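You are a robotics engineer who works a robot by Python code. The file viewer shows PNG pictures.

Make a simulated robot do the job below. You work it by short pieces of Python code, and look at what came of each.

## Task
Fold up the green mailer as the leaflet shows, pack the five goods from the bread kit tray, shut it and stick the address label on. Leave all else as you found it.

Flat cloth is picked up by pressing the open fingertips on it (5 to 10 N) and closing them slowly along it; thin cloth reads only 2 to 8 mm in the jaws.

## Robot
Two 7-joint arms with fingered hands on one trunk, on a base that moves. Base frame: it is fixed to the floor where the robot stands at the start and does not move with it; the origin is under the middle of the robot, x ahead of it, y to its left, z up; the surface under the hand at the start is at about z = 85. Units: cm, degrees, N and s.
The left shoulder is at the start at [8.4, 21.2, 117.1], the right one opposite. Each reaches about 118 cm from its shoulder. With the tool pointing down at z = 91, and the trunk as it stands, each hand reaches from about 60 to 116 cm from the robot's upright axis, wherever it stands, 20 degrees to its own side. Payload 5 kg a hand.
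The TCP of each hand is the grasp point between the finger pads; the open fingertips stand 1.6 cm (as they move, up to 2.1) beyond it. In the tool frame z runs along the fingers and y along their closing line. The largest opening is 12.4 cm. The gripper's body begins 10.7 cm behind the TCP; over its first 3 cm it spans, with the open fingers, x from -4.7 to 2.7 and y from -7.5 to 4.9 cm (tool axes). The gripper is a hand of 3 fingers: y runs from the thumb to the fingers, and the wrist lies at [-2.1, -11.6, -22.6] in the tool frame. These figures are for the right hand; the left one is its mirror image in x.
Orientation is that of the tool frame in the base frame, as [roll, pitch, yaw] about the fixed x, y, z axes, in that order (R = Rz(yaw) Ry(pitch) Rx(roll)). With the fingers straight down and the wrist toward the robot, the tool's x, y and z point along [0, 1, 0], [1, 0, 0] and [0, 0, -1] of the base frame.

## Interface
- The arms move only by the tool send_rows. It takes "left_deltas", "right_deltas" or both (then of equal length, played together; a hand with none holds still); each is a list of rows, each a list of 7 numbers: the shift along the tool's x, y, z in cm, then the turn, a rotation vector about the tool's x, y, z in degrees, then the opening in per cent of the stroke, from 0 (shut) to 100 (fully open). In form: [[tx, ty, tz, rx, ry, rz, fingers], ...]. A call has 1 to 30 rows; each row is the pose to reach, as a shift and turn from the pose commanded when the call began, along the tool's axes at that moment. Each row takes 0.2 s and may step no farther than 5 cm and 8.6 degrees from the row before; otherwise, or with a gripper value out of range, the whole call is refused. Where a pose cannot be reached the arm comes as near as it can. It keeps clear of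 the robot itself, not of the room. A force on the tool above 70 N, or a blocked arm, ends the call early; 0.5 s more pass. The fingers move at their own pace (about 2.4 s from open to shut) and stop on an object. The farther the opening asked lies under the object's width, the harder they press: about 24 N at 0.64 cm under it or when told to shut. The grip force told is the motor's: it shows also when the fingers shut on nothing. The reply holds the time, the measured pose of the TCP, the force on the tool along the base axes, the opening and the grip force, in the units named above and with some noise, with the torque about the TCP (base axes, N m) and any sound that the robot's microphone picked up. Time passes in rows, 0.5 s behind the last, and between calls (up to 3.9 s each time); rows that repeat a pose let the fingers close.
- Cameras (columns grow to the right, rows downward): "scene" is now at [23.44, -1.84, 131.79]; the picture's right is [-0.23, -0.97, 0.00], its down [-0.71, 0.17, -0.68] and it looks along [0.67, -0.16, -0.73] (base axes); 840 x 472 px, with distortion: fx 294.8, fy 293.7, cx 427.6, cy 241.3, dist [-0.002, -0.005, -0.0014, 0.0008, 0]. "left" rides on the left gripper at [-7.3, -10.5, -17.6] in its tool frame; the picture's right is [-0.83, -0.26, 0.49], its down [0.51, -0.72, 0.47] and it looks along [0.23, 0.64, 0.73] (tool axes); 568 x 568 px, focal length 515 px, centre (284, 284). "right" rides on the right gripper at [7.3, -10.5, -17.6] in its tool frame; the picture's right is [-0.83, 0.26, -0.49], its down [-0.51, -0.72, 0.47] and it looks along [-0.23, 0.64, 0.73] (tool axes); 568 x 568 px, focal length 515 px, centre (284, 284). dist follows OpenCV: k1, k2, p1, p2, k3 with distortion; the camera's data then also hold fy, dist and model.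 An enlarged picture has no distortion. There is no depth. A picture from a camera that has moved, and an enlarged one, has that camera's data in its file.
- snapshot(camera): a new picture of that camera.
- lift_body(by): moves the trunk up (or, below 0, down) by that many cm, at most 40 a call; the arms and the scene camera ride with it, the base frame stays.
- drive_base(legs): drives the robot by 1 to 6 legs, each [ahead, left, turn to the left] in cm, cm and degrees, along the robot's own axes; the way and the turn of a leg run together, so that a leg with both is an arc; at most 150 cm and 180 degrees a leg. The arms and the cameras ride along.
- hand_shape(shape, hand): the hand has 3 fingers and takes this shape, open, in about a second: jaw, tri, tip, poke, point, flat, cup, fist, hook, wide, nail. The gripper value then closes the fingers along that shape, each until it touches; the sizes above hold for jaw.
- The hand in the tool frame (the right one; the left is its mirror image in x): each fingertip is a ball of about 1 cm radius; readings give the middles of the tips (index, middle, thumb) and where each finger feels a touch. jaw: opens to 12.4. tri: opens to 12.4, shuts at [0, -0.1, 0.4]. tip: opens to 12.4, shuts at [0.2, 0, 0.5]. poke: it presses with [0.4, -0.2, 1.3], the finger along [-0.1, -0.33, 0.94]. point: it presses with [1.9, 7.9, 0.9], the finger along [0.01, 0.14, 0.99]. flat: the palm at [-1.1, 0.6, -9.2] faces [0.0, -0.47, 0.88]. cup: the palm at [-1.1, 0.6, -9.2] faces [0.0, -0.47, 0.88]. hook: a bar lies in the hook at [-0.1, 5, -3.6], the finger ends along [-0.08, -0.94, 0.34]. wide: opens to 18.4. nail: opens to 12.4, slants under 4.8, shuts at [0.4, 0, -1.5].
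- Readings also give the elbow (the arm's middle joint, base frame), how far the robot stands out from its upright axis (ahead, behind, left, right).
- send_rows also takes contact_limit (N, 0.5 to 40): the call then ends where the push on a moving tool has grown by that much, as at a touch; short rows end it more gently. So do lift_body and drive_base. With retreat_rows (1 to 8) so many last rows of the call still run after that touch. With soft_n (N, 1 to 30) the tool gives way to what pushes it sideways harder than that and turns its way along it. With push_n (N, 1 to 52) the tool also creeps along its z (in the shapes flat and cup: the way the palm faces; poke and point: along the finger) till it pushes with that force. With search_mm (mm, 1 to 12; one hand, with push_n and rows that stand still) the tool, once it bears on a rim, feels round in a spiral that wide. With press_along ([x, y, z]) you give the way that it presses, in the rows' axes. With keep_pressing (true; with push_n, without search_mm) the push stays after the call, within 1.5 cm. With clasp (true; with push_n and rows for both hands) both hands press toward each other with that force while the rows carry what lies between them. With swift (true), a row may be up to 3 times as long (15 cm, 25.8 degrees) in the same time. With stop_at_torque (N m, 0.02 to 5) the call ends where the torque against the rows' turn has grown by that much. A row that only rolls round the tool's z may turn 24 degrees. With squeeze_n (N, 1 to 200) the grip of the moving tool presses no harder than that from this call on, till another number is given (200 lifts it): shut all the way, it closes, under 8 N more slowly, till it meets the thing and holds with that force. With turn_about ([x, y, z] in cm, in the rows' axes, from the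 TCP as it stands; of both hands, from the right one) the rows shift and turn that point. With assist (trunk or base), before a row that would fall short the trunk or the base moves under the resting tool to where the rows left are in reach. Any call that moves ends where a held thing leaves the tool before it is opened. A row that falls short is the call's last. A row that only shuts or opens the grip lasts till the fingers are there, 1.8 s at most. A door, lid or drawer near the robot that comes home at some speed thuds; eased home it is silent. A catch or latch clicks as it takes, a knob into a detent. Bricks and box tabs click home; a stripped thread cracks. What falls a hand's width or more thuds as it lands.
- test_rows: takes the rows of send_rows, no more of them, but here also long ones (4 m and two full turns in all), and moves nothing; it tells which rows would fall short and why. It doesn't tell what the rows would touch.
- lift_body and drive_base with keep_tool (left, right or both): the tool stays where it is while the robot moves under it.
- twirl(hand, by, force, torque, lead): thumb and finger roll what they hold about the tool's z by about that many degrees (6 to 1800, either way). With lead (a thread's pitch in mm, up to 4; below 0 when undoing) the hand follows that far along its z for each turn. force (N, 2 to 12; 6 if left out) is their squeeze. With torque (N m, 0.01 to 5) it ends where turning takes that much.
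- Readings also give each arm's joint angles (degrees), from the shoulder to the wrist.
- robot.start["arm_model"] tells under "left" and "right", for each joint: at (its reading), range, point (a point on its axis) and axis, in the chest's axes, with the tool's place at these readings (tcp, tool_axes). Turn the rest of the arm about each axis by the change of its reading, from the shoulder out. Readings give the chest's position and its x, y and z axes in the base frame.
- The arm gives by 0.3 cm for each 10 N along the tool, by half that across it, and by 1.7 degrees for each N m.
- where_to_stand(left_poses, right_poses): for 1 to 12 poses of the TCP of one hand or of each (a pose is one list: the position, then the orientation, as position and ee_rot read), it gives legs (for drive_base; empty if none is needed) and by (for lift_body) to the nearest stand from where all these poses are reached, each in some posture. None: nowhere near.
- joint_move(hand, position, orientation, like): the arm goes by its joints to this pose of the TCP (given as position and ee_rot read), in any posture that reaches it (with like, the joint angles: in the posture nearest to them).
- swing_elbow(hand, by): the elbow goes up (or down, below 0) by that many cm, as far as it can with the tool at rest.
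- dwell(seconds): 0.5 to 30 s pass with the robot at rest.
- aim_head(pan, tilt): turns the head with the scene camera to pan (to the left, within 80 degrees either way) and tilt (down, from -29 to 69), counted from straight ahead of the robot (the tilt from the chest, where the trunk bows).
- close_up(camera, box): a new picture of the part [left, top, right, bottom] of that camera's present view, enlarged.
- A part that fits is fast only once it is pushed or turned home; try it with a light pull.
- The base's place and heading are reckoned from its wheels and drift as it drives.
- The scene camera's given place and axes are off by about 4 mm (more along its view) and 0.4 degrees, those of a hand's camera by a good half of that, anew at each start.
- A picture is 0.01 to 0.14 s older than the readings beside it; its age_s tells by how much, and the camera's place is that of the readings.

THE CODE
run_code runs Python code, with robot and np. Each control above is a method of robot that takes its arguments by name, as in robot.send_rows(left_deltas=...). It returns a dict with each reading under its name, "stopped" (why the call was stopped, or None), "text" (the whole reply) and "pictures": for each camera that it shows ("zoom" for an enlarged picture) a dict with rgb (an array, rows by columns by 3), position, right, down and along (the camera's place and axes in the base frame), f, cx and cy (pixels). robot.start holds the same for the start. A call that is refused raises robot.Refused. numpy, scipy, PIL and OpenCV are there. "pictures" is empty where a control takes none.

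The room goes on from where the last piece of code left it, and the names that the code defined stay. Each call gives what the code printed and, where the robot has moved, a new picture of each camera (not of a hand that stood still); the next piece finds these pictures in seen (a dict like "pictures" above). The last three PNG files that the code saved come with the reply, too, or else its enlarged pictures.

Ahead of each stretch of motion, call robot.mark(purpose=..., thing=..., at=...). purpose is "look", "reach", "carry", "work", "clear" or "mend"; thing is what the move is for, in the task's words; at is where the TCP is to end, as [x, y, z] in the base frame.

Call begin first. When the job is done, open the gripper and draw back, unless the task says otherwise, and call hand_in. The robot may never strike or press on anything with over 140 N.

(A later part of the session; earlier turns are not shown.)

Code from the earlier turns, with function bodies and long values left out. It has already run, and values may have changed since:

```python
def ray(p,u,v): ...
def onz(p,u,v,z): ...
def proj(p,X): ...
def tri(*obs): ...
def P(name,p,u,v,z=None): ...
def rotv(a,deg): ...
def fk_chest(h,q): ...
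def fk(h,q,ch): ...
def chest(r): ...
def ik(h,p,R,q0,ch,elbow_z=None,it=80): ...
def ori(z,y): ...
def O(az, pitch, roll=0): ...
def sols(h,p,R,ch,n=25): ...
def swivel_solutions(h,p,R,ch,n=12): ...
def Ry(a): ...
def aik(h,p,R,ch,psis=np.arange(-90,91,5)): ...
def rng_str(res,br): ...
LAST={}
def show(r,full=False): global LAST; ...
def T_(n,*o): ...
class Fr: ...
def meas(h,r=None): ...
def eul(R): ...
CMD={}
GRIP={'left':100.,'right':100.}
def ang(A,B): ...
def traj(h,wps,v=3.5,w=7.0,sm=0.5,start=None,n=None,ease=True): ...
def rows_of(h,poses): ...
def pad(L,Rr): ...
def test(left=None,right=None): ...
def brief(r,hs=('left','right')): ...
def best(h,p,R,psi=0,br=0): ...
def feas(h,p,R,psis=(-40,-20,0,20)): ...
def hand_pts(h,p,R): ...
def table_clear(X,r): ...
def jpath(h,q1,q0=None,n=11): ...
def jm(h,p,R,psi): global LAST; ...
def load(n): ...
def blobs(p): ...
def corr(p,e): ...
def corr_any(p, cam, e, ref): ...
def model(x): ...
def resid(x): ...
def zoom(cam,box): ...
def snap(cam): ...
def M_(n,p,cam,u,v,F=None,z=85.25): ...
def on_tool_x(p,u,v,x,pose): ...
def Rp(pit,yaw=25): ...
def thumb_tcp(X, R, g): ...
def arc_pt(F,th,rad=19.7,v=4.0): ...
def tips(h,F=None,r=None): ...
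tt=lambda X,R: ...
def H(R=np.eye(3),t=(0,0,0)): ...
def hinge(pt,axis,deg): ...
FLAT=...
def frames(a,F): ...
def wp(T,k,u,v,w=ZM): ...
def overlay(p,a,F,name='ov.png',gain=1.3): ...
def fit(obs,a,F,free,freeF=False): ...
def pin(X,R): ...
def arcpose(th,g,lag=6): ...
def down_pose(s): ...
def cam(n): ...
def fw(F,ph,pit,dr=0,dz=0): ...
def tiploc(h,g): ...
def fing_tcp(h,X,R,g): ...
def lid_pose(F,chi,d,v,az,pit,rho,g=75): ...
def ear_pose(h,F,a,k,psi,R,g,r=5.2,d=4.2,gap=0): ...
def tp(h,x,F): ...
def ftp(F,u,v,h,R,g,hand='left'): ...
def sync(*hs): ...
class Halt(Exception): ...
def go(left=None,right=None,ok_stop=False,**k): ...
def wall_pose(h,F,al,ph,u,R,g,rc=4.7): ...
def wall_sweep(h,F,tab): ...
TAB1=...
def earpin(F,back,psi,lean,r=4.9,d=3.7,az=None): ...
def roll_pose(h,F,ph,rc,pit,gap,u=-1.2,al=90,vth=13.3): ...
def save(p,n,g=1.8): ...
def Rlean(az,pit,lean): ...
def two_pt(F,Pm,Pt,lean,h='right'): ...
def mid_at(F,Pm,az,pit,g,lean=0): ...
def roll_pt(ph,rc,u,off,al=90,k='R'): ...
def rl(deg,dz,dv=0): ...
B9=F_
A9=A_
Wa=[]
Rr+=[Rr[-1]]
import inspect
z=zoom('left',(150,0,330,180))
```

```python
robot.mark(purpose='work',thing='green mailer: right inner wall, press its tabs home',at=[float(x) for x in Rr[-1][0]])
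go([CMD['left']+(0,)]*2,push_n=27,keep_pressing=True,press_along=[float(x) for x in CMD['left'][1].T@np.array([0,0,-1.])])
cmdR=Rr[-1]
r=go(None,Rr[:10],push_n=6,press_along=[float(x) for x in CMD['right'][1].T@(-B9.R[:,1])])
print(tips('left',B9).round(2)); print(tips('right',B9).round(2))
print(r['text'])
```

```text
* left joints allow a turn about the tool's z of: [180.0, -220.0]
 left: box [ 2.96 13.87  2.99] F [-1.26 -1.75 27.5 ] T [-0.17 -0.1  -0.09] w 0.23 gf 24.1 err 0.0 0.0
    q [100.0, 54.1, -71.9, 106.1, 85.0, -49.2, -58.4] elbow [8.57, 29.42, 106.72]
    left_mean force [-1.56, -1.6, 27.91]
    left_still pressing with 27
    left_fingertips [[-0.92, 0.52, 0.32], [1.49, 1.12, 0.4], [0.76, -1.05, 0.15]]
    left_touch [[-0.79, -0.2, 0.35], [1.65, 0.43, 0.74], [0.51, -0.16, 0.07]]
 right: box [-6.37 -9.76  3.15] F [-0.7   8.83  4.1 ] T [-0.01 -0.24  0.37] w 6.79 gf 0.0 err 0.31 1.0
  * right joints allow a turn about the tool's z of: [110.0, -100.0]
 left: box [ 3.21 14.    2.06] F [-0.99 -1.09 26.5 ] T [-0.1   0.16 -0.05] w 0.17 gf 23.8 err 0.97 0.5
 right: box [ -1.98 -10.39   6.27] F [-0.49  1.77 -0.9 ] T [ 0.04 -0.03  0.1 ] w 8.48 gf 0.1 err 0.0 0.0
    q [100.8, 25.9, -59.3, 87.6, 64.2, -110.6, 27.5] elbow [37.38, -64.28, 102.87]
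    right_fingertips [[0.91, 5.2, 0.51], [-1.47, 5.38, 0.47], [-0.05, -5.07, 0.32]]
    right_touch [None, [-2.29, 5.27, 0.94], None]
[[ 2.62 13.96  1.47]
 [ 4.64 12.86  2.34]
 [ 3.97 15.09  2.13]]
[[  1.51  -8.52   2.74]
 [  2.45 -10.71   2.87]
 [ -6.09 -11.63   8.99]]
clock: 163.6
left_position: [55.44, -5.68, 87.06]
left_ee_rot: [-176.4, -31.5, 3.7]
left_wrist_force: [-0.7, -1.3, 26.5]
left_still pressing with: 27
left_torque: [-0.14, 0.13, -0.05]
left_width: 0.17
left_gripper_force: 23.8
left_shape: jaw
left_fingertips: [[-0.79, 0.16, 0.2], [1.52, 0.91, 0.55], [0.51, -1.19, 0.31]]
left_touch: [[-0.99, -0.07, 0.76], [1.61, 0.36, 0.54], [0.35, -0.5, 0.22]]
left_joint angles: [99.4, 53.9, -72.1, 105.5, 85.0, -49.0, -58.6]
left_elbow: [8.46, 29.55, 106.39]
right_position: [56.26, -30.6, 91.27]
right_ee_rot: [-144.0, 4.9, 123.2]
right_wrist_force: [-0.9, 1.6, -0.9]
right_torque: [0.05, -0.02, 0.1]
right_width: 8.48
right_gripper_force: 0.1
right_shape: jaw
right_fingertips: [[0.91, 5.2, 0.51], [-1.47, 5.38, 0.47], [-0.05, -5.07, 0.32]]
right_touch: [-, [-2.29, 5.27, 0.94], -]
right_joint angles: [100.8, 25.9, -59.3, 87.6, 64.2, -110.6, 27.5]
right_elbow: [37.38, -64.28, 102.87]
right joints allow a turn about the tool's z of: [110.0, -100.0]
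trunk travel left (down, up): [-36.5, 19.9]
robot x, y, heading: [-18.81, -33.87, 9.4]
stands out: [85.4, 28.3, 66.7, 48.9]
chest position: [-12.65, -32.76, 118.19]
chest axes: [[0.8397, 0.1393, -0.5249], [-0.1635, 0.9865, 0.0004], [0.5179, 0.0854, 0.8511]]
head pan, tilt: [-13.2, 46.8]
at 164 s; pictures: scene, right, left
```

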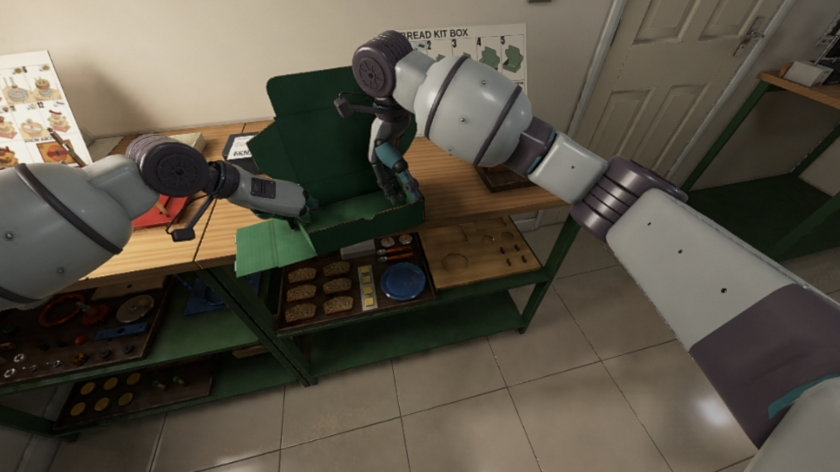

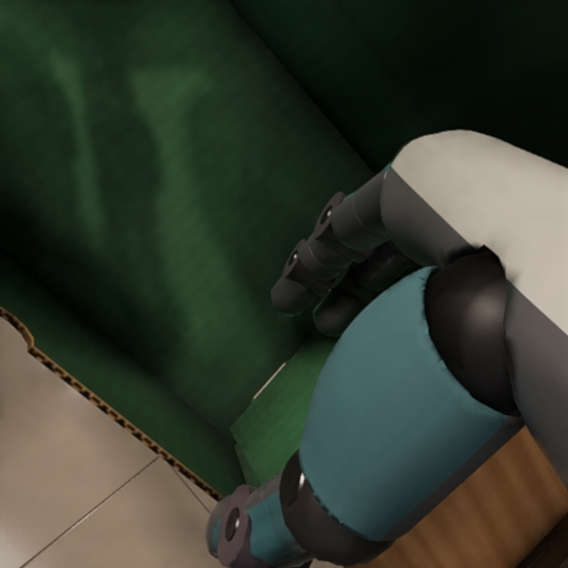

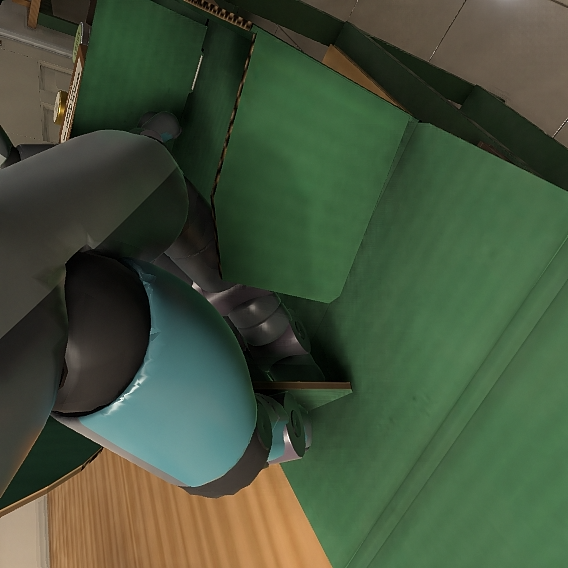

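```python
pl=cam('left'); pr=cam('right'); ps=cam('scene')
overlay(pl,A9,B9,'ovl.png',1.6); overlay(pr,A9,B9,'ovr.png',2.0)
z=zoom('left',(60,0,280,220)); save(z,'z1.png',2.2)
print(FLAT)
```

```text
{'base': [(-8.1, -12.15), (8.1, -12.15), (8.1, 12.15), (-8.1, 12.15)], 'front': [(-8.1, -11.95), (-15.2, -11.95), (-15.2, 11.95), (-8.1, 11.95)], 'back': [(8.1, -11.95), (15.25, -11.95), (15.25, 11.95), (8.1, 11.95)], 'lid': [(15.25, -11.2), (30.65, -11.2), (30.65, 11.2), (15.25, 11.2)], 'tuck': [(30.65, -10.7), (35.5, -10.7), (36.8, -10.1), (37.35, -8.7), (37.35, 8.7), (36.8, 10.1), (35.5, 10.7), (30.65, 10.7)], 'FL': [(-8.35, 11.95), (-8.35, 18.95), (-8.75, 19.3), (-13.45, 19.3), (-14.8, 16.75), (-14.8, 11.95)], 'BL': [(8.35, 11.95), (8.35, 18.95), (8.75, 19.3), (13.45, 19.3), (14.8, 16.75), (14.8, 11.95)], 'oL': [(-8, 12.15), (-8, 19.55), (8, 19.55), (8, 12.15)], 'sL': [(-7.5, 19.55), (-7.5, 20.2), (7.5, 20.2), (7.5, 19.55)], 'iL': [(-7.5, 20.2), (-7.27, 27.27), (7.27, 27.27), (7.5, 20.2)], 'dL': [(15.5, 11.2), (15.9, 12.8), (17.1, 14.6), (22, 17.55), (27.6, 17.55), (29.9, 11.2)], 'FR': [(-8.35, -11.95), (-8.35, -18.95), (-8.75, -19.3), (-13.45, -19.3), (-14.8, -16.75), (-14.8, -11.95)], 'BR': [(8.35, -11.95), (8.35, -18.95), (8.75, -19.3), (13.45, -19.3), (14.8, -16.75), (14.8, -11.95)], 'oR': [(-8, -12.15), (-8, -19.55), (8, -19.55), (8, -12.15)], 'sR': [(-7.5, -19.55), (-7.5, -20.2), (7.5, -20.2), (7.5, -19.55)], 'iR': [(-7.5, -20.2), (-7.27, -27.27), (7.27, -27.27), (7.5, -20.2)], 'dR': [(15.5, -11.2), (15.9, -12.8), (17.1, -14.6), (22, -17.55), (27.6, -17.55), (29.9, -11.2)]}
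at 164 s; pictures: ovl.png, ovr.png, z1.png
```

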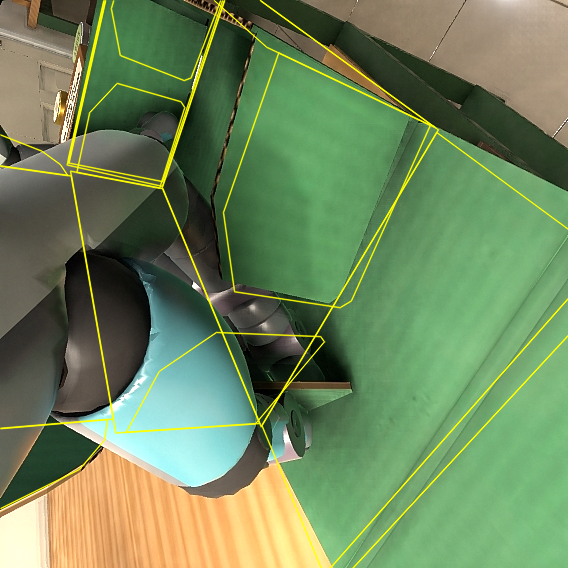

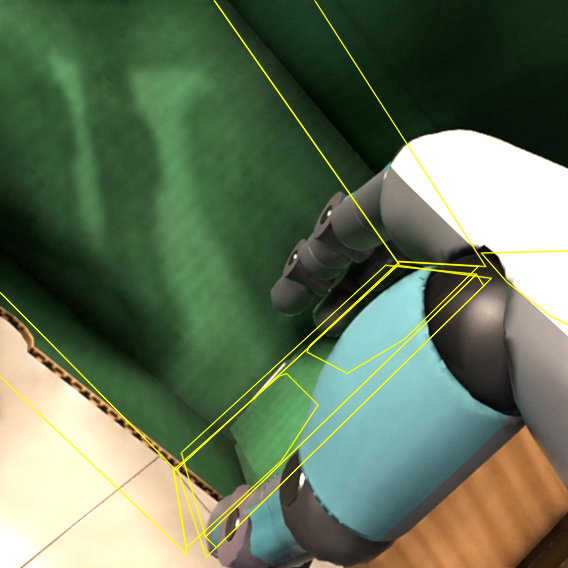

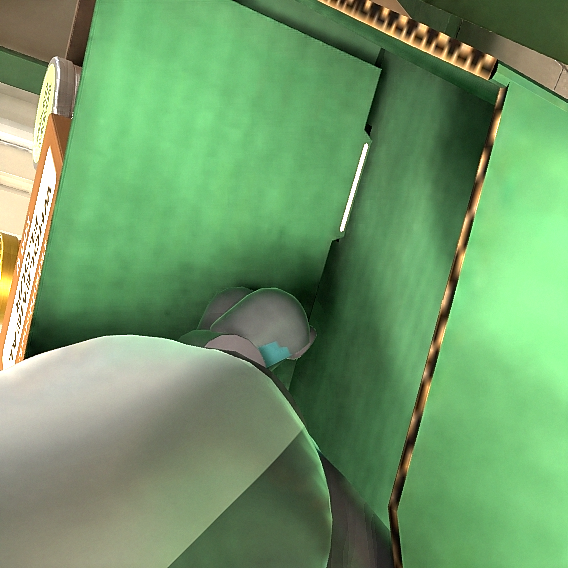

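```python
z1=zoom('right',(0,280,288,568)); save(z1,'z1.png',2.6)
z2=zoom('left',(180,0,480,300)); save(z2,'z2.png',1.8)
z3=zoom('scene',(220,130,460,300)); save(z3,'z3.png',2.0)
print(z3['rgb'].shape)
```

```text
(475, 840, 3)
at 164 s; pictures: z1.png, z2.png, z3.png
```

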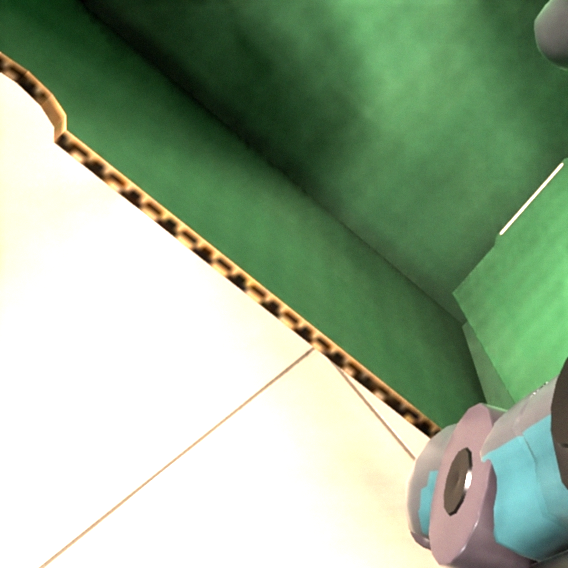

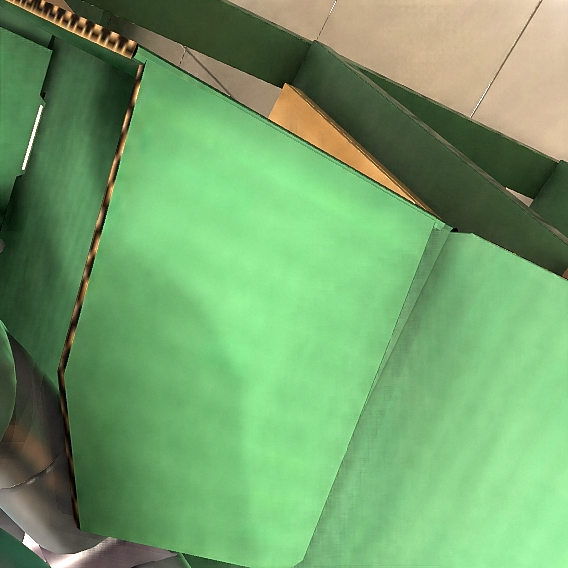

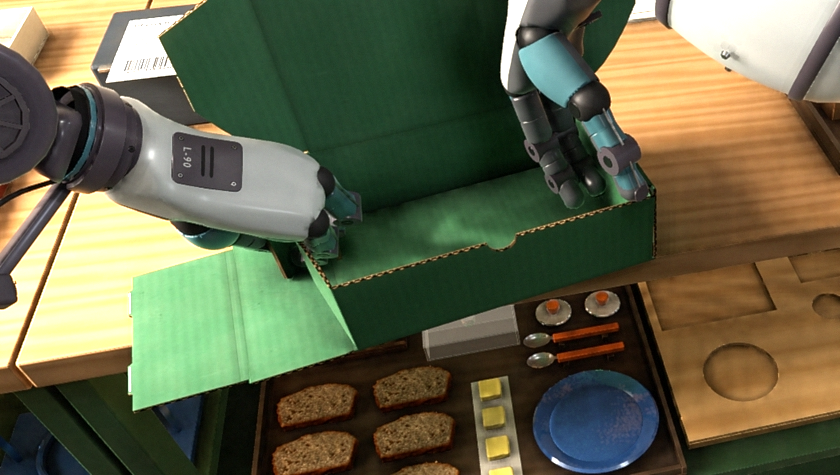

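```python
obs=[(z1,'iR',(-7.27,-27.27),(454,293)),(z2,'iR',(-7.27,-27.27),(52,52)),
(z2,'FL',(-14.8,11.95),(143,63)),(z2,'FL',(-14.8,16.75),(62,372)),(z2,'FL',(-13.45,19.3),(79,528)),(z2,'FL',(-8.35,11.95),(436,225)),(z2,'oL',(-8,12.15),(456,231)),
(z3,'front',(-15.2,11.95),(332,287)),(z3,'front',(-8.1,11.95),(357,347)),(z3,'front',(-8.1,-11.95),(655,258)),(z3,'front',(-15.2,-11.95),(654,192)),(z3,'iL',(-7.27,27.27),(133,410)),(z3,'iL',(7.27,27.27),(133,278))]
A10,B10=fit(obs,A9,B9,['front','FL'],True)
print(tips('right',B10).round(2)); print(tips('left',B10).round(2))
overlay(pl,A10,B10,'ovl.png',1.6); overlay(pr,A10,B10,'ovr.png',2.0); overlay(z3,A10,B10,'ovs.png',2.0)
```

```text
{'front': 86.7, 'back': 89.0, 'lid': -3.0, 'dL': 22.4, 'BL': 80.0, 'FL': 78.4, 'BR': 90.0, 'FR': 90.0, 'oR': 88.0, 'iR': 180.0} Fr(57.19,-20.23,20.09,85.00) res [0.43 0.06 0.24 0.06 0.21 0.29 0.35 0.12 0.21 0.44 0.38 0.06 0.12]
[[ -0.77  -7.94   2.74]
 [ -0.06 -10.22   2.87]
 [ -8.65 -10.22   8.99]]
[[ 2.77 14.28  1.47]
 [ 4.66 12.97  2.34]
 [ 4.23 15.27  2.13]]
at 164 s; pictures: ovl.png, ovr.png, ovs.png
```

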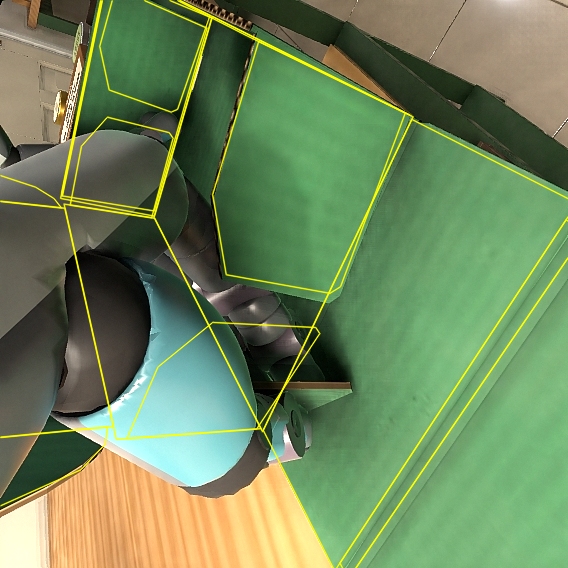

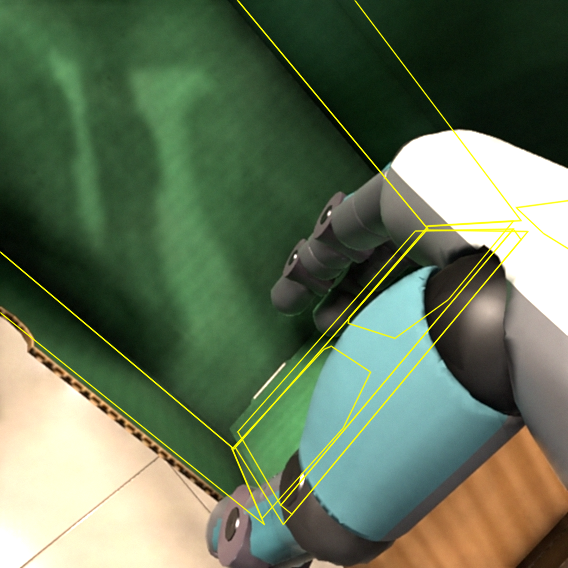

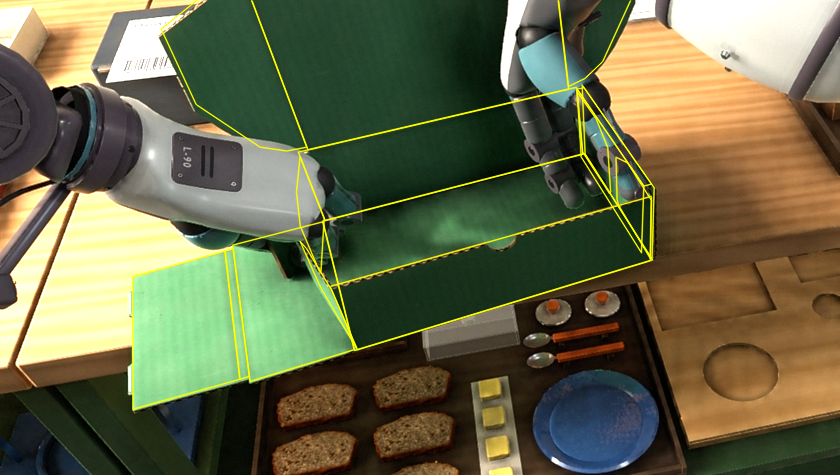

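```python
p,R=meas('right'); print(B10.inv(p+R@np.array(LAST['right_touch'][1])))
za=zoom('left',(160,30,240,110)); save(za,'z1.png',2.4)
zb=zoom('right',(215,340,315,440)); save(zb,'z2.png',3.0)
print(B10.inv(onz(z1,501,234,85.3)),B10.inv(onz(z1,562,164,85.3)),B10.inv(onz(z2,40,107,85.3)),B10.inv(onz(z2,24,168,85.3)))
print(B10.inv(onz(z1,466,322,85.25)),B10.inv(onz(z1,454,293,85.55)))
```

```text
[ -0.23 -11.12   2.62]
[ -5.49 -11.04   0.3 ] [ -3.05 -11.01   0.3 ] [ -5.34 -11.54   0.3 ] [ -3.02 -11.35   0.3 ]
[ -7.79 -11.98   0.25] [ -7.39 -11.05   0.55]
at 164 s; pictures: z1.png, z2.png
```

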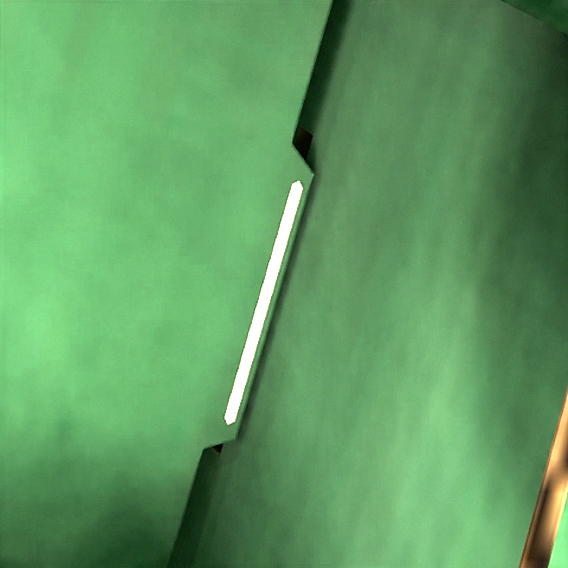

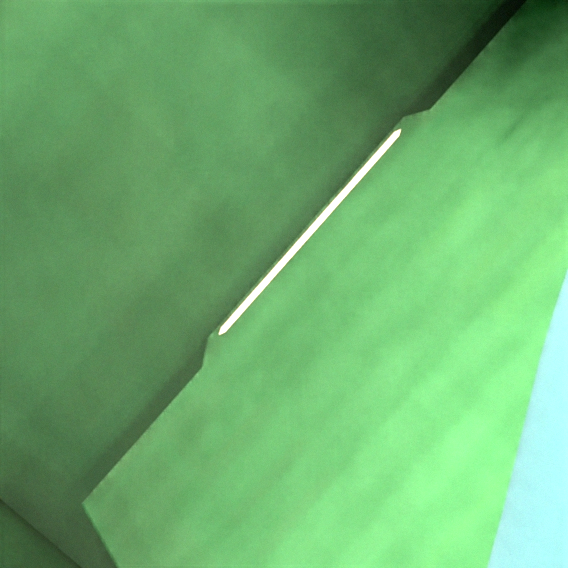

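```python
BX=B10
sync('right')
p,R=meas('right'); print(tp('right',(p,R,GRIP['right']),B10), tips('right',B10).round(2))
PA,xa=two_pt(B10,(2.5,-10.2,2.95),(-5.7,-11.45,9.35),5); print(xa,tp('right',PA,B10))
PB=(PA[0]+B10.R@np.array([0,-0.65,-0.05]),PA[1],PA[2]); print(tp('right',PB,B10))
for x in (PA,):
    print('wrist',B10.inv(x[0]+x[1]@np.array([-2.1,-11.6,-22.6])).round(1),'cam',B10.inv(x[0]+x[1]@np.array([7.3,-10.5,-17.6])).round(1))
print('wrist now',B10.inv(p+R@np.array([-2.1,-11.6,-22.6])).round(1))
Rr=traj('right',[PA,PB+(0.4,)],v=1.5,w=4,sm=0.4)
for x in Rr: print(tp('right',x,B10))
test(None,Rr)
```

```text
[[-0.7, -8.0, 2.7], [-0.1, -10.3, 2.9], [-8.9, -10.2, 9.1]] [[ -0.77  -7.94   2.74]
 [ -0.06 -10.22   2.87]
 [ -8.65 -10.22   8.99]]
[ 23.59 128.37  67.05] [[1.6, -8.0, 2.8], [2.5, -10.2, 2.9], [-5.7, -11.4, 9.3]]
[[1.6, -8.7, 2.7], [2.5, -10.9, 2.9], [-5.7, -12.1, 9.3]]
wrist [ 2.8 -7.9 31.4] cam [-2.8 -0.6 26. ]
wrist now [-0.6 -8.5 31.5]
[[-0.6, -8.0, 2.7], [-0.0, -10.3, 2.9], [-8.7, -10.2, 9.2]]
[[0.0, -8.0, 2.8], [0.7, -10.3, 2.9], [-7.9, -10.6, 9.2]]
[[0.8, -8.0, 2.8], [1.6, -10.2, 2.9], [-6.8, -11.0, 9.3]]
[[1.4, -8.1, 2.8], [2.3, -10.3, 2.9], [-5.9, -11.4, 9.3]]
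[[1.6, -8.4, 2.7], [2.5, -10.5, 2.9], [-5.7, -11.8, 9.3]]
[[1.6, -8.6, 2.7], [2.5, -10.8, 2.9], [-5.7, -12.1, 9.3]]
[[1.6, -8.7, 2.7], [2.5, -10.9, 2.9], [-5.7, -12.1, 9.3]]
TEST 7 rows: every row is in reach
right fingertips at the last pose, as now bent (base frame): [[61.6, -27.9, 87.7], [63.5, -29.5, 87.8], [56.2, -33.6, 94.1]]
at 164 s; pictures: scene
```

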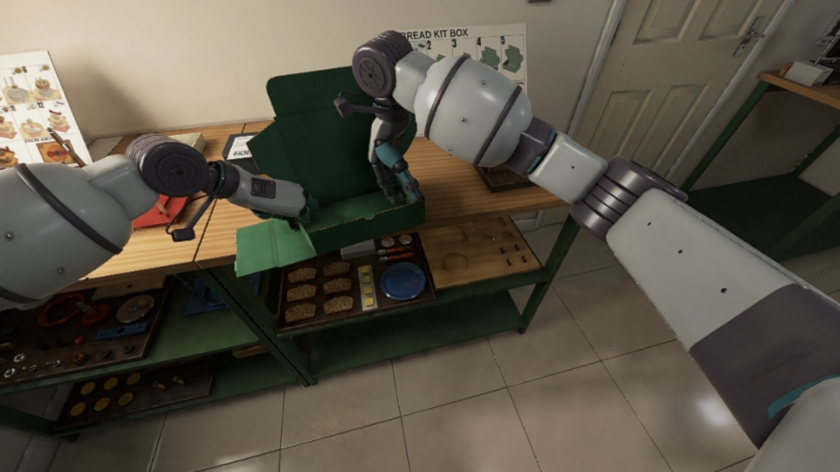

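```python
robot.mark(purpose='work',thing='green mailer: right inner wall, press its tabs home',at=[float(x) for x in PB[0]])
r=go(None,Rr)
print(tips('left',B10).round(2)); print(tips('right',B10).round(2))
za=zoom('left',(160,30,240,110)); save(za,'z1.png',2.4)
zb=zoom('right',(150,250,400,500)); save(zb,'z2.png',3.0)
```

```text
* right joints allow a turn about the tool's z of: [120.0, -80.0]
 left: box [ 3.33 14.25  2.07] F [ 1.32 -2.51 25.5 ] T [-0.12  0.18 -0.01] w 0.17 gf 24.3 err 0.95 0.6
 right: box [ -1.85 -10.71   6.43] F [-1.48  4.69  0.7 ] T [0.14 0.   0.24] w 8.56 gf 0.1 err 0.21 0.4
    q [108.8, 25.8, -70.0, 80.8, 71.3, -104.4, 16.0] elbow [38.72, -63.55, 107.67]
    right_fingertips [[0.85, 5.18, 0.45], [-1.49, 5.11, 0.43], [0.03, -5.25, 0.4]]
    right_touch [None, [-2.09, 5.0, 1.4], None]
[[ 2.7  14.17  1.44]
 [ 4.63 12.96  2.35]
 [ 4.2  15.25  2.13]]
[[  1.42  -8.68   2.83]
 [  2.31 -10.83   3.09]
 [ -5.98 -12.21   9.33]]
at 165 s; pictures: scene, right, z1.png, z2.png
```

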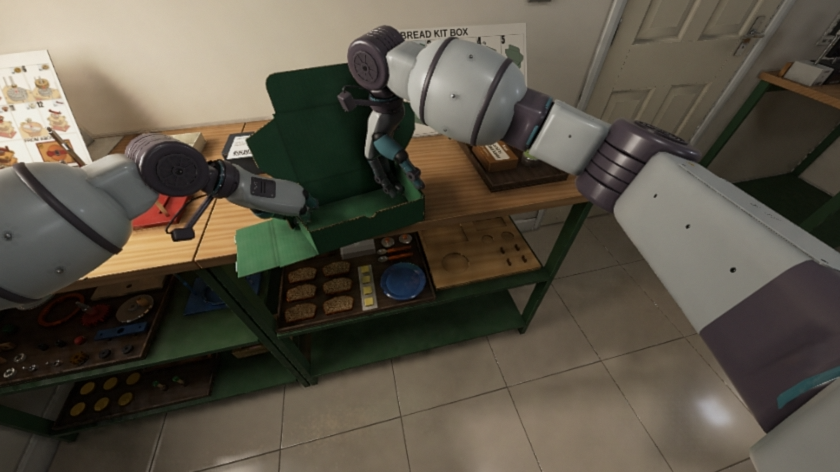

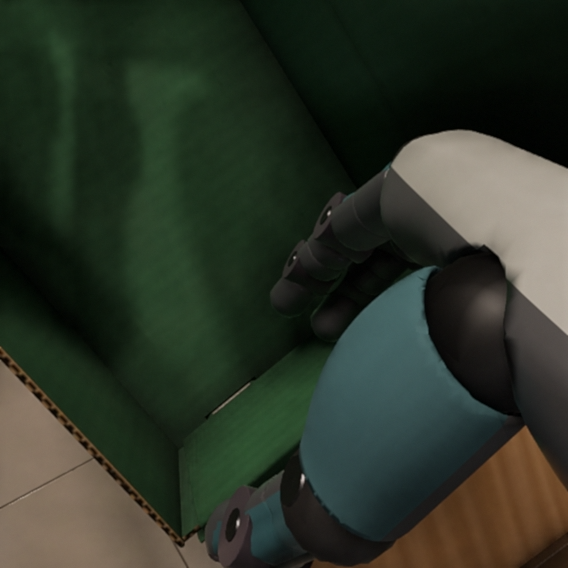

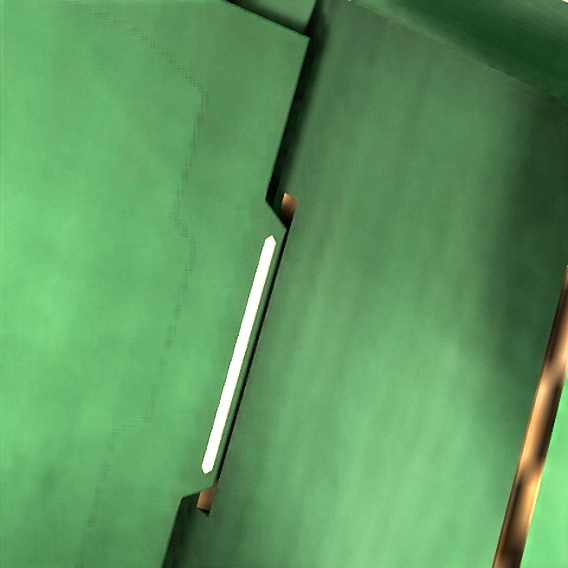

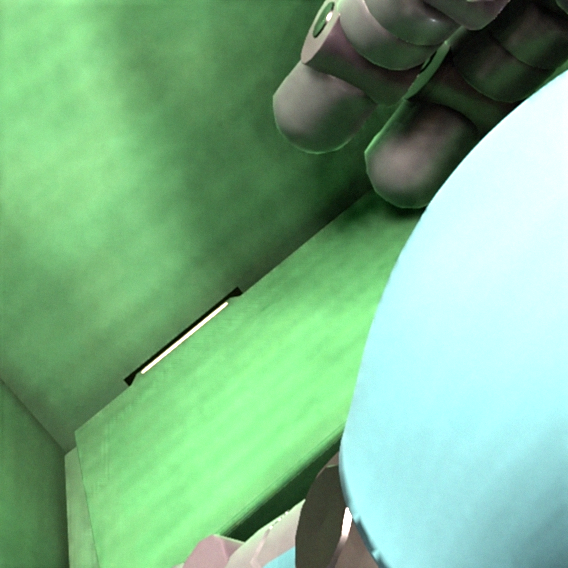

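```python
PC1,xa=two_pt(B10,(2.5,-10.95,2.8),(-5.7,-11.65,9.15),5)
PC2=(PC1[0]+np.array([0,0,-1.2]),PC1[1],PC1[2])
Rr=traj('right',[PC1+(0.5,),PC2+(0.3,)],v=1,w=3,sm=0.3)
for x in Rr: print(tp('right',x,B10))
r=go(None,Rr,contact_limit=24)
print(r['text'][:1500])
print(tips('right',B10).round(2))
za=zoom('left',(160,30,240,110)); save(za,'z1.png',2.4)
zb=zoom('right',(150,250,400,500)); save(zb,'z2.png',3.0)
```

```text
[[1.6, -8.7, 2.7], [2.5, -10.9, 2.9], [-5.7, -12.0, 9.3]]
[[1.7, -8.7, 2.6], [2.5, -10.9, 2.8], [-5.7, -11.7, 9.1]]
[[1.7, -8.7, 2.3], [2.5, -10.9, 2.5], [-5.7, -11.7, 8.9]]
[[1.7, -8.7, 2.0], [2.5, -11.0, 2.2], [-5.7, -11.6, 8.6]]
[[1.7, -8.7, 1.7], [2.5, -11.0, 1.9], [-5.7, -11.6, 8.3]]
[[1.7, -8.7, 1.5], [2.5, -11.0, 1.7], [-5.7, -11.6, 8.0]]
[[1.7, -8.7, 1.4], [2.5, -11.0, 1.6], [-5.7, -11.6, 7.9]]
  * right joints allow a turn about the tool's z of: [110.0, -90.0]
 left: box [ 3.32 14.25  2.08] F [ 3.02 -3.98 27.2 ] T [-0.07  0.13  0.04] w 0.14 gf 23.9 err 0.94 0.5
 right: box [ -1.73 -10.32   5.4 ] F [-4.87  5.61  8.6 ] T [ 0.12 -0.31  0.08] w 8.67 gf 6.5 err 0.44 0.6
    q [107.8, 25.6, -69.8, 80.6, 70.4, -104.0, 19.7] elbow [38.69, -63.57, 107.32]
    right_fingertips [[0.85, 4.94, 0.5], [-1.56, 5.06, 0.54], [0.03, -5.47, 0.44]]
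    right_touch [None, [-1.81, 6.17, -8.43], [-0.44, -5.19, 0.98]]
clock: 167.1
left_position: [55.41, -5.71, 87.08]
left_ee_rot: [-176.5, -31.5, 3.9]
left_wrist_force: [4.2, -2.7, 27.2]
left_still pressing with: 27
left_torque: [-0.11, 0.1, 0.04]
left_width: 0.14
left_gripper_force: 23.9
left_shape: jaw
left_fingertips: [[-0.82, 0.27, 0.22], [1.52, 0.91, 0.55], [0.51, -1.19, 0.31]]
left_touch: [[-1.0, -0.12, 0.84], [1.59, 0.28, 0.57], [0.42, -0.38, 0.15]]
left_joint angles: [99.5, 53.8, -72.1, 105.6, 84.7, -49.0, -58.4]
left_elbow: [9.04, 29.39, 106.07]
right_position: [59.11, -30.52, 90.4]
right_ee_rot: [-142.2, 5.1, 130.0]
right_wrist_force: [-6.5, 3.6, 8.6]
right_torque: [0.22, -0.25, 0.08]
right_width: 8.67
right_gripper_force: 6.5
right_shape: jaw
right_fingertips: [[0.85, 4.94, 0.5], [-1.56, 5.06, 0.54], [0.03, -5.47, 0.44]]
right_touch: [-, [-1.81, 6.17, -8.43], [-0.44, -5.19, 0.98]]
right_joint angles: [107.8, 25.6, -69.8, 80.6, 70.4, -104.0, 19.7]
right_elbow: [38.69, -63.57, 107.32]
right joints allow a turn about the tool's z of: [110.0, -90.0]
trunk travel left (down, up): [-36.5, 19.9]
robot x, y, heading: [-18.81, -33.86, 9.4]
stands out: [88.0, 28.4, 66.7, 48.2]
chest position: [-12.61, -32.76, 118.15]
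chest axes: [[0.8395, 0.1392, -0.5252], [-0.1634, 0.9866, 0.0002], [0.5182, 0.0856, 0.851]]
head pan, tilt: [-13.2, 46.8]
[[  1.47  -8.59   1.92]
 [  2.35 -10.83   2.02]
 [ -6.15 -11.61   8.39]]
at 167 s; pictures: scene, right, z1.png, z2.png
```

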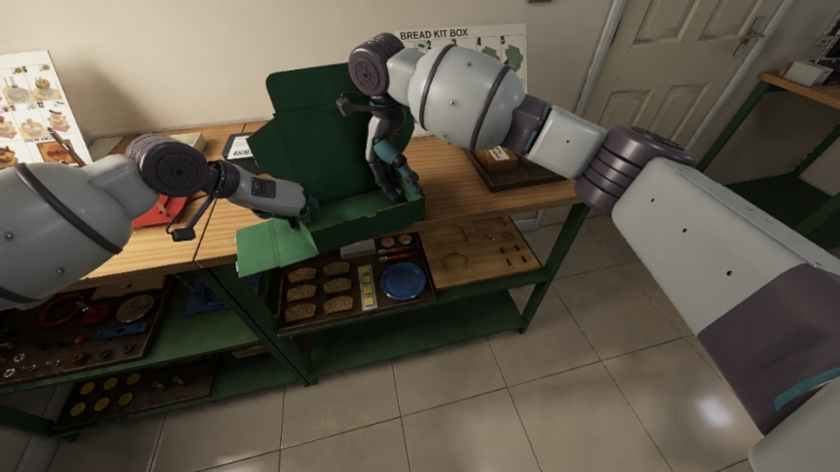

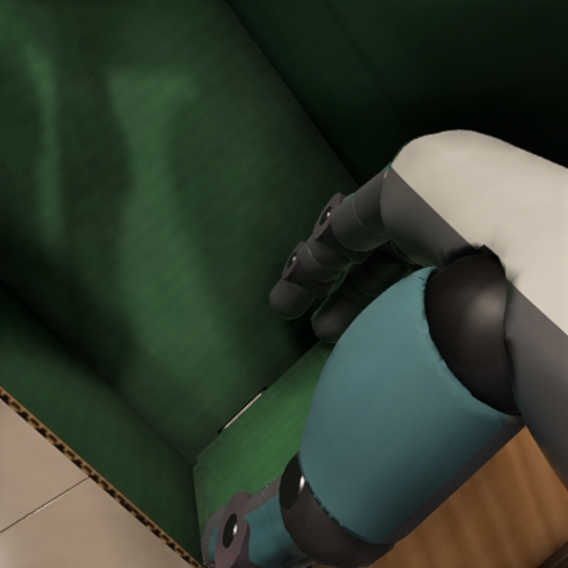

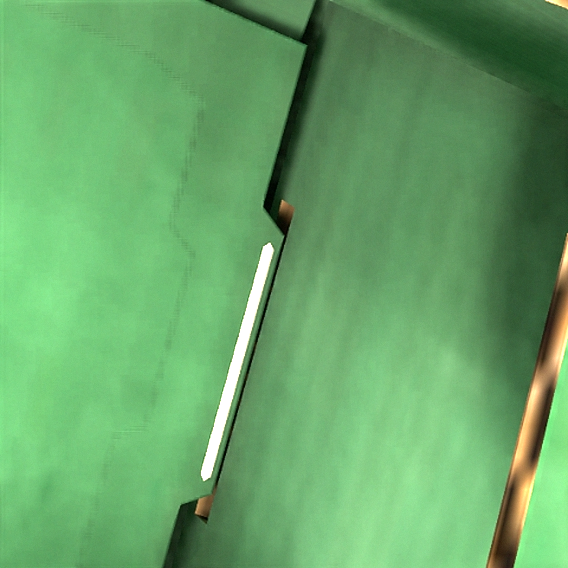

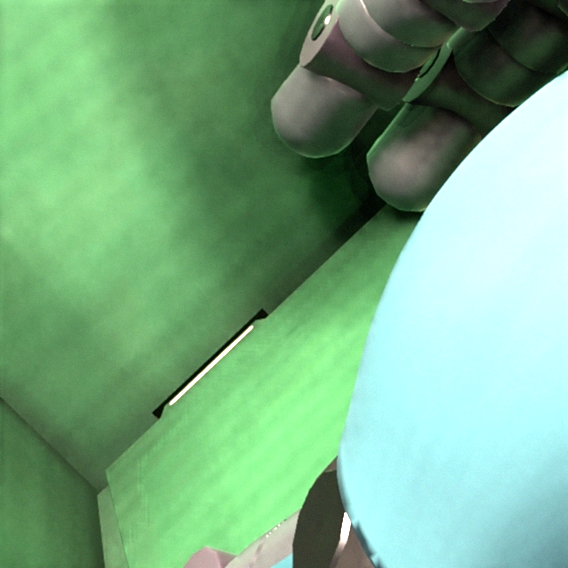

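```python
p,R=meas('right')
for t in LAST['right_touch']:
    if t is not None: print(B10.inv(p+R@np.array(t)).round(2))
zs=zoom('scene',(380,160,450,230)); save(zs,'z3.png',2.6)
zl=zoom('left',(40,0,200,160)); save(zl,'z1.png',2.2)
zr=zoom('right',(170,440,298,568)); save(zr,'z2.png',3.0)
print(B10.R.T@np.array(LAST['right_wrist_force']))
```

```text
[ 8.24 -8.36  8.43]
[ -6.07 -12.14   7.84]
[-4.87  5.61  8.6 ]
at 167 s; pictures: z3.png, z1.png, z2.png
```

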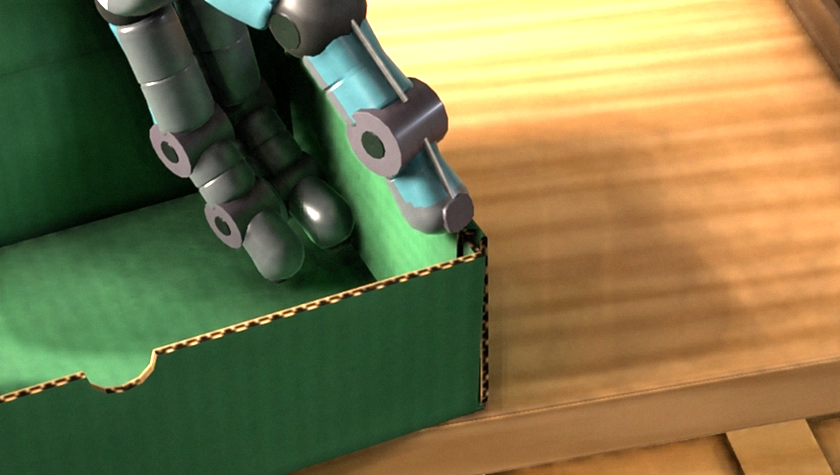

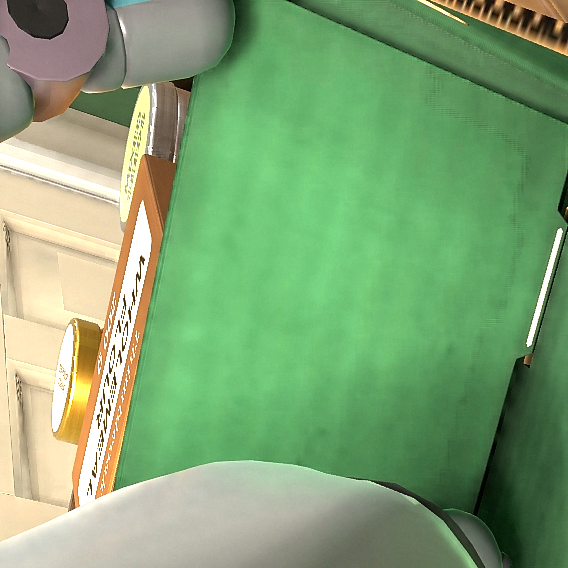

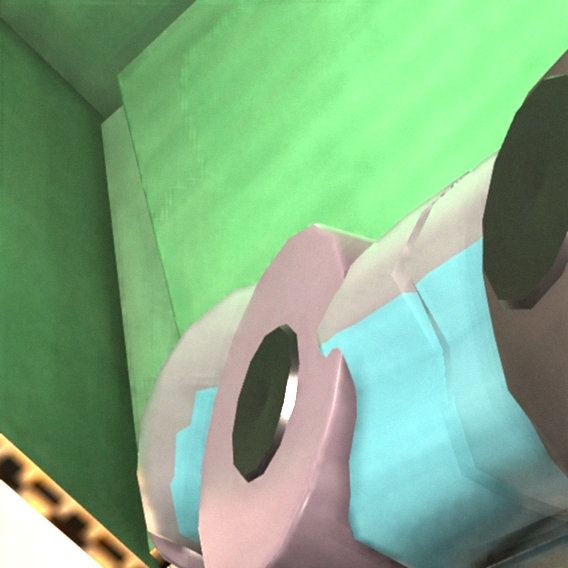

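```python
print('outer bottom',B10.inv(onz(zs,486,405,85.1)).round(2),'outer top',B10.inv(onz(zs,485,237,92.55)).round(2),'inner top',B10.inv(onz(zs,460,233,92.7)).round(2),'front top R',B10.inv(onz(zs,479,257,92.25)).round(2),'front bot R',B10.inv(onz(zs,480,405,85.1)).round(2))
print([proj(zs,B10.p(*t)).round(0) for t in tips('right',B10)])
zs2=zoom('scene',(405,180,435,205)); save(zs2,'z3.png',3.0)
print([proj(zs2,B10.p(*t)).round(0) for t in tips('right',B10)])
```

```text
outer bottom [ -7.2  -12.89   0.1 ] outer top [ -7.45 -12.78   7.55] inner top [ -7.12 -12.06   7.7 ] front top R [ -7.96 -12.35   7.25] front bot R [ -7.12 -12.7    0.1 ]
[array([279., 251.]), array([329., 220.]), array([434., 202.])]
[array([ 39., 306.]), array([148., 236.]), array([378., 197.])]
at 167 s; pictures: z3.png
```

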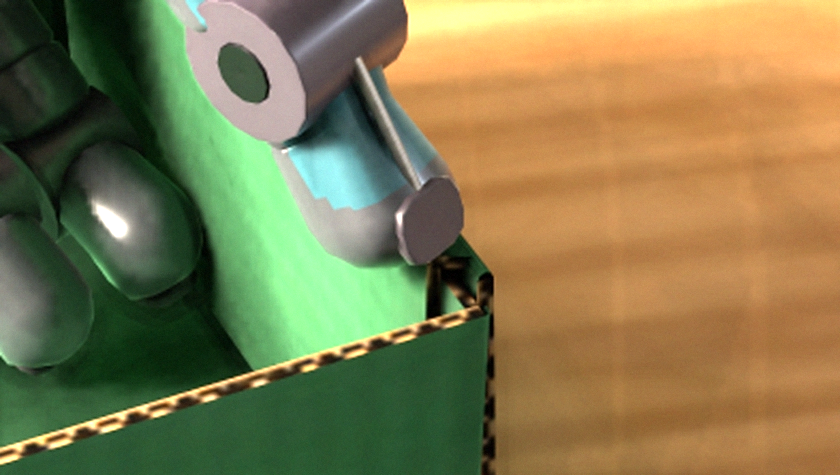

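```python
W=[two_pt(B10,a,b,5)[0]+(vv,) for a,b,vv in [((2.0,-11.1,2.5),(-6.0,-11.85,8.85),0.9),((1.7,-11.25,2.8),(-6.0,-12.25,8.9),0.5),((1.7,-11.3,2.1),(-5.9,-12.25,7.0),0.25)]]
Rr=traj('right',W,v=1,w=1.6,sm=0.3)
for x in Rr: print(tp('right',x,B10),round(x[2]))
r=go(None,Rr,contact_limit=32,squeeze_n=200)
print(r['text'][:600])
print(tips('right',B10).round(2))
p,R=meas('right')
for t in LAST['right_touch']:
    if t is not None: print('touch',B10.inv(p+R@np.array(t)).round(2))
za=zoom('left',(160,30,240,110)); save(za,'z1.png',2.4)
zs2=zoom('scene',(405,180,435,205)); save(zs2,'z3.png',3.0)
```

```text
[[1.6, -8.7, 1.6], [2.4, -11.0, 1.8], [-5.8, -11.7, 8.1]] 66
[[1.2, -8.9, 2.2], [2.1, -11.1, 2.4], [-6.0, -11.8, 8.7]] 65
[[0.9, -9.0, 2.5], [1.8, -11.2, 2.7], [-6.0, -12.1, 8.9]] 63
[[0.8, -9.1, 2.6], [1.7, -11.3, 2.8], [-6.0, -12.2, 8.8]] 62
[[0.8, -9.1, 2.4], [1.7, -11.3, 2.6], [-6.0, -12.3, 8.4]] 60
[[0.8, -9.1, 2.3], [1.7, -11.3, 2.5], [-6.0, -12.3, 8.1]] 59
[[0.8, -9.1, 2.2], [1.7, -11.3, 2.4], [-5.9, -12.3, 7.7]] 58
[[0.8, -9.1, 2.1], [1.7, -11.3, 2.2], [-5.9, -12.3, 7.4]] 57
[[0.8, -9.1, 1.9], [1.7, -11.3, 2.1], [-5.9, -12.3, 7.1]] 56
[[0.8, -9.1, 1.9], [1.7, -11.3, 2.1], [-5.9, -12.2, 7.0]] 56
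  * right joints allow a turn about the tool's z of: [120.0, -100.0]
  * heard: click, click
 left: box [ 3.31 14.26  2.07] F [ 3.39 -4.12 26.3 ] T [-0.13  0.14  0.05] w 0.14 gf 24.0 err 0.95 0.4
 right: box [ -1.99 -10.6    5.83] F [ 1.93  7.6  20.1 ] T [-0.29  0.85 -0.04] w 7.14 gf 11.3 err 1.11 1.1
    q [108.4, 28.1, -70.9, 84.3, 71.2, -100.5, 18.8] elbow [38.37, -65.67, 108.09]
    right_fingertips [[0.84, 4.01, 0.48], [-1.43, 4.85, 0.39], [0.03, -4.93, 0.31]]
    right_touch [None, [-2.16, 4.72, 1.29], [-0.13, -4.58, 1.0]]
clock: 169.8
left_position: [55.4, -5.7, 87.07]
left_ee_rot: [-176.5, -31.6, 3.9]
left_wrist_force: [4.6, -2.7, 26.3]
left_still pressing with: 27
left_torque: [-0.17, 0.09, 0.05]
left_width: 0.14
left_gripper_force: 24.0
left_shape: jaw
left_fingertips: [[-0.82, 0.27, 0.22], [1.52, 0.91, 0.55], [0.51, -1.19, 0.31]]
left_touch: [[-1.02, -0.01, 0.79], [1.6, 0.27, 0.55], [0.39, -0.4, 0.19]]
left_joint angles: [99.3, 53.8, -72.1, 105.5, 84.7, -48.8, -58.5]
left_elbow: [8.39, 29.37, 106.04]
right_position: [58.96, -30.87, 90.83]
right_ee_rot: [-145.6, 5.0, 132.3]
right_wrist_force: [-0.8, 7.8, 20.
[[  0.59  -8.89   3.11]
 [  2.15 -10.74   2.9 ]
 [ -6.01 -11.97   8.35]]
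touch [  1.88 -11.7    2.3 ]
touch [ -6.02 -12.22   7.6 ]
at 170 s; pictures: scene, right, z1.png, z3.png
```

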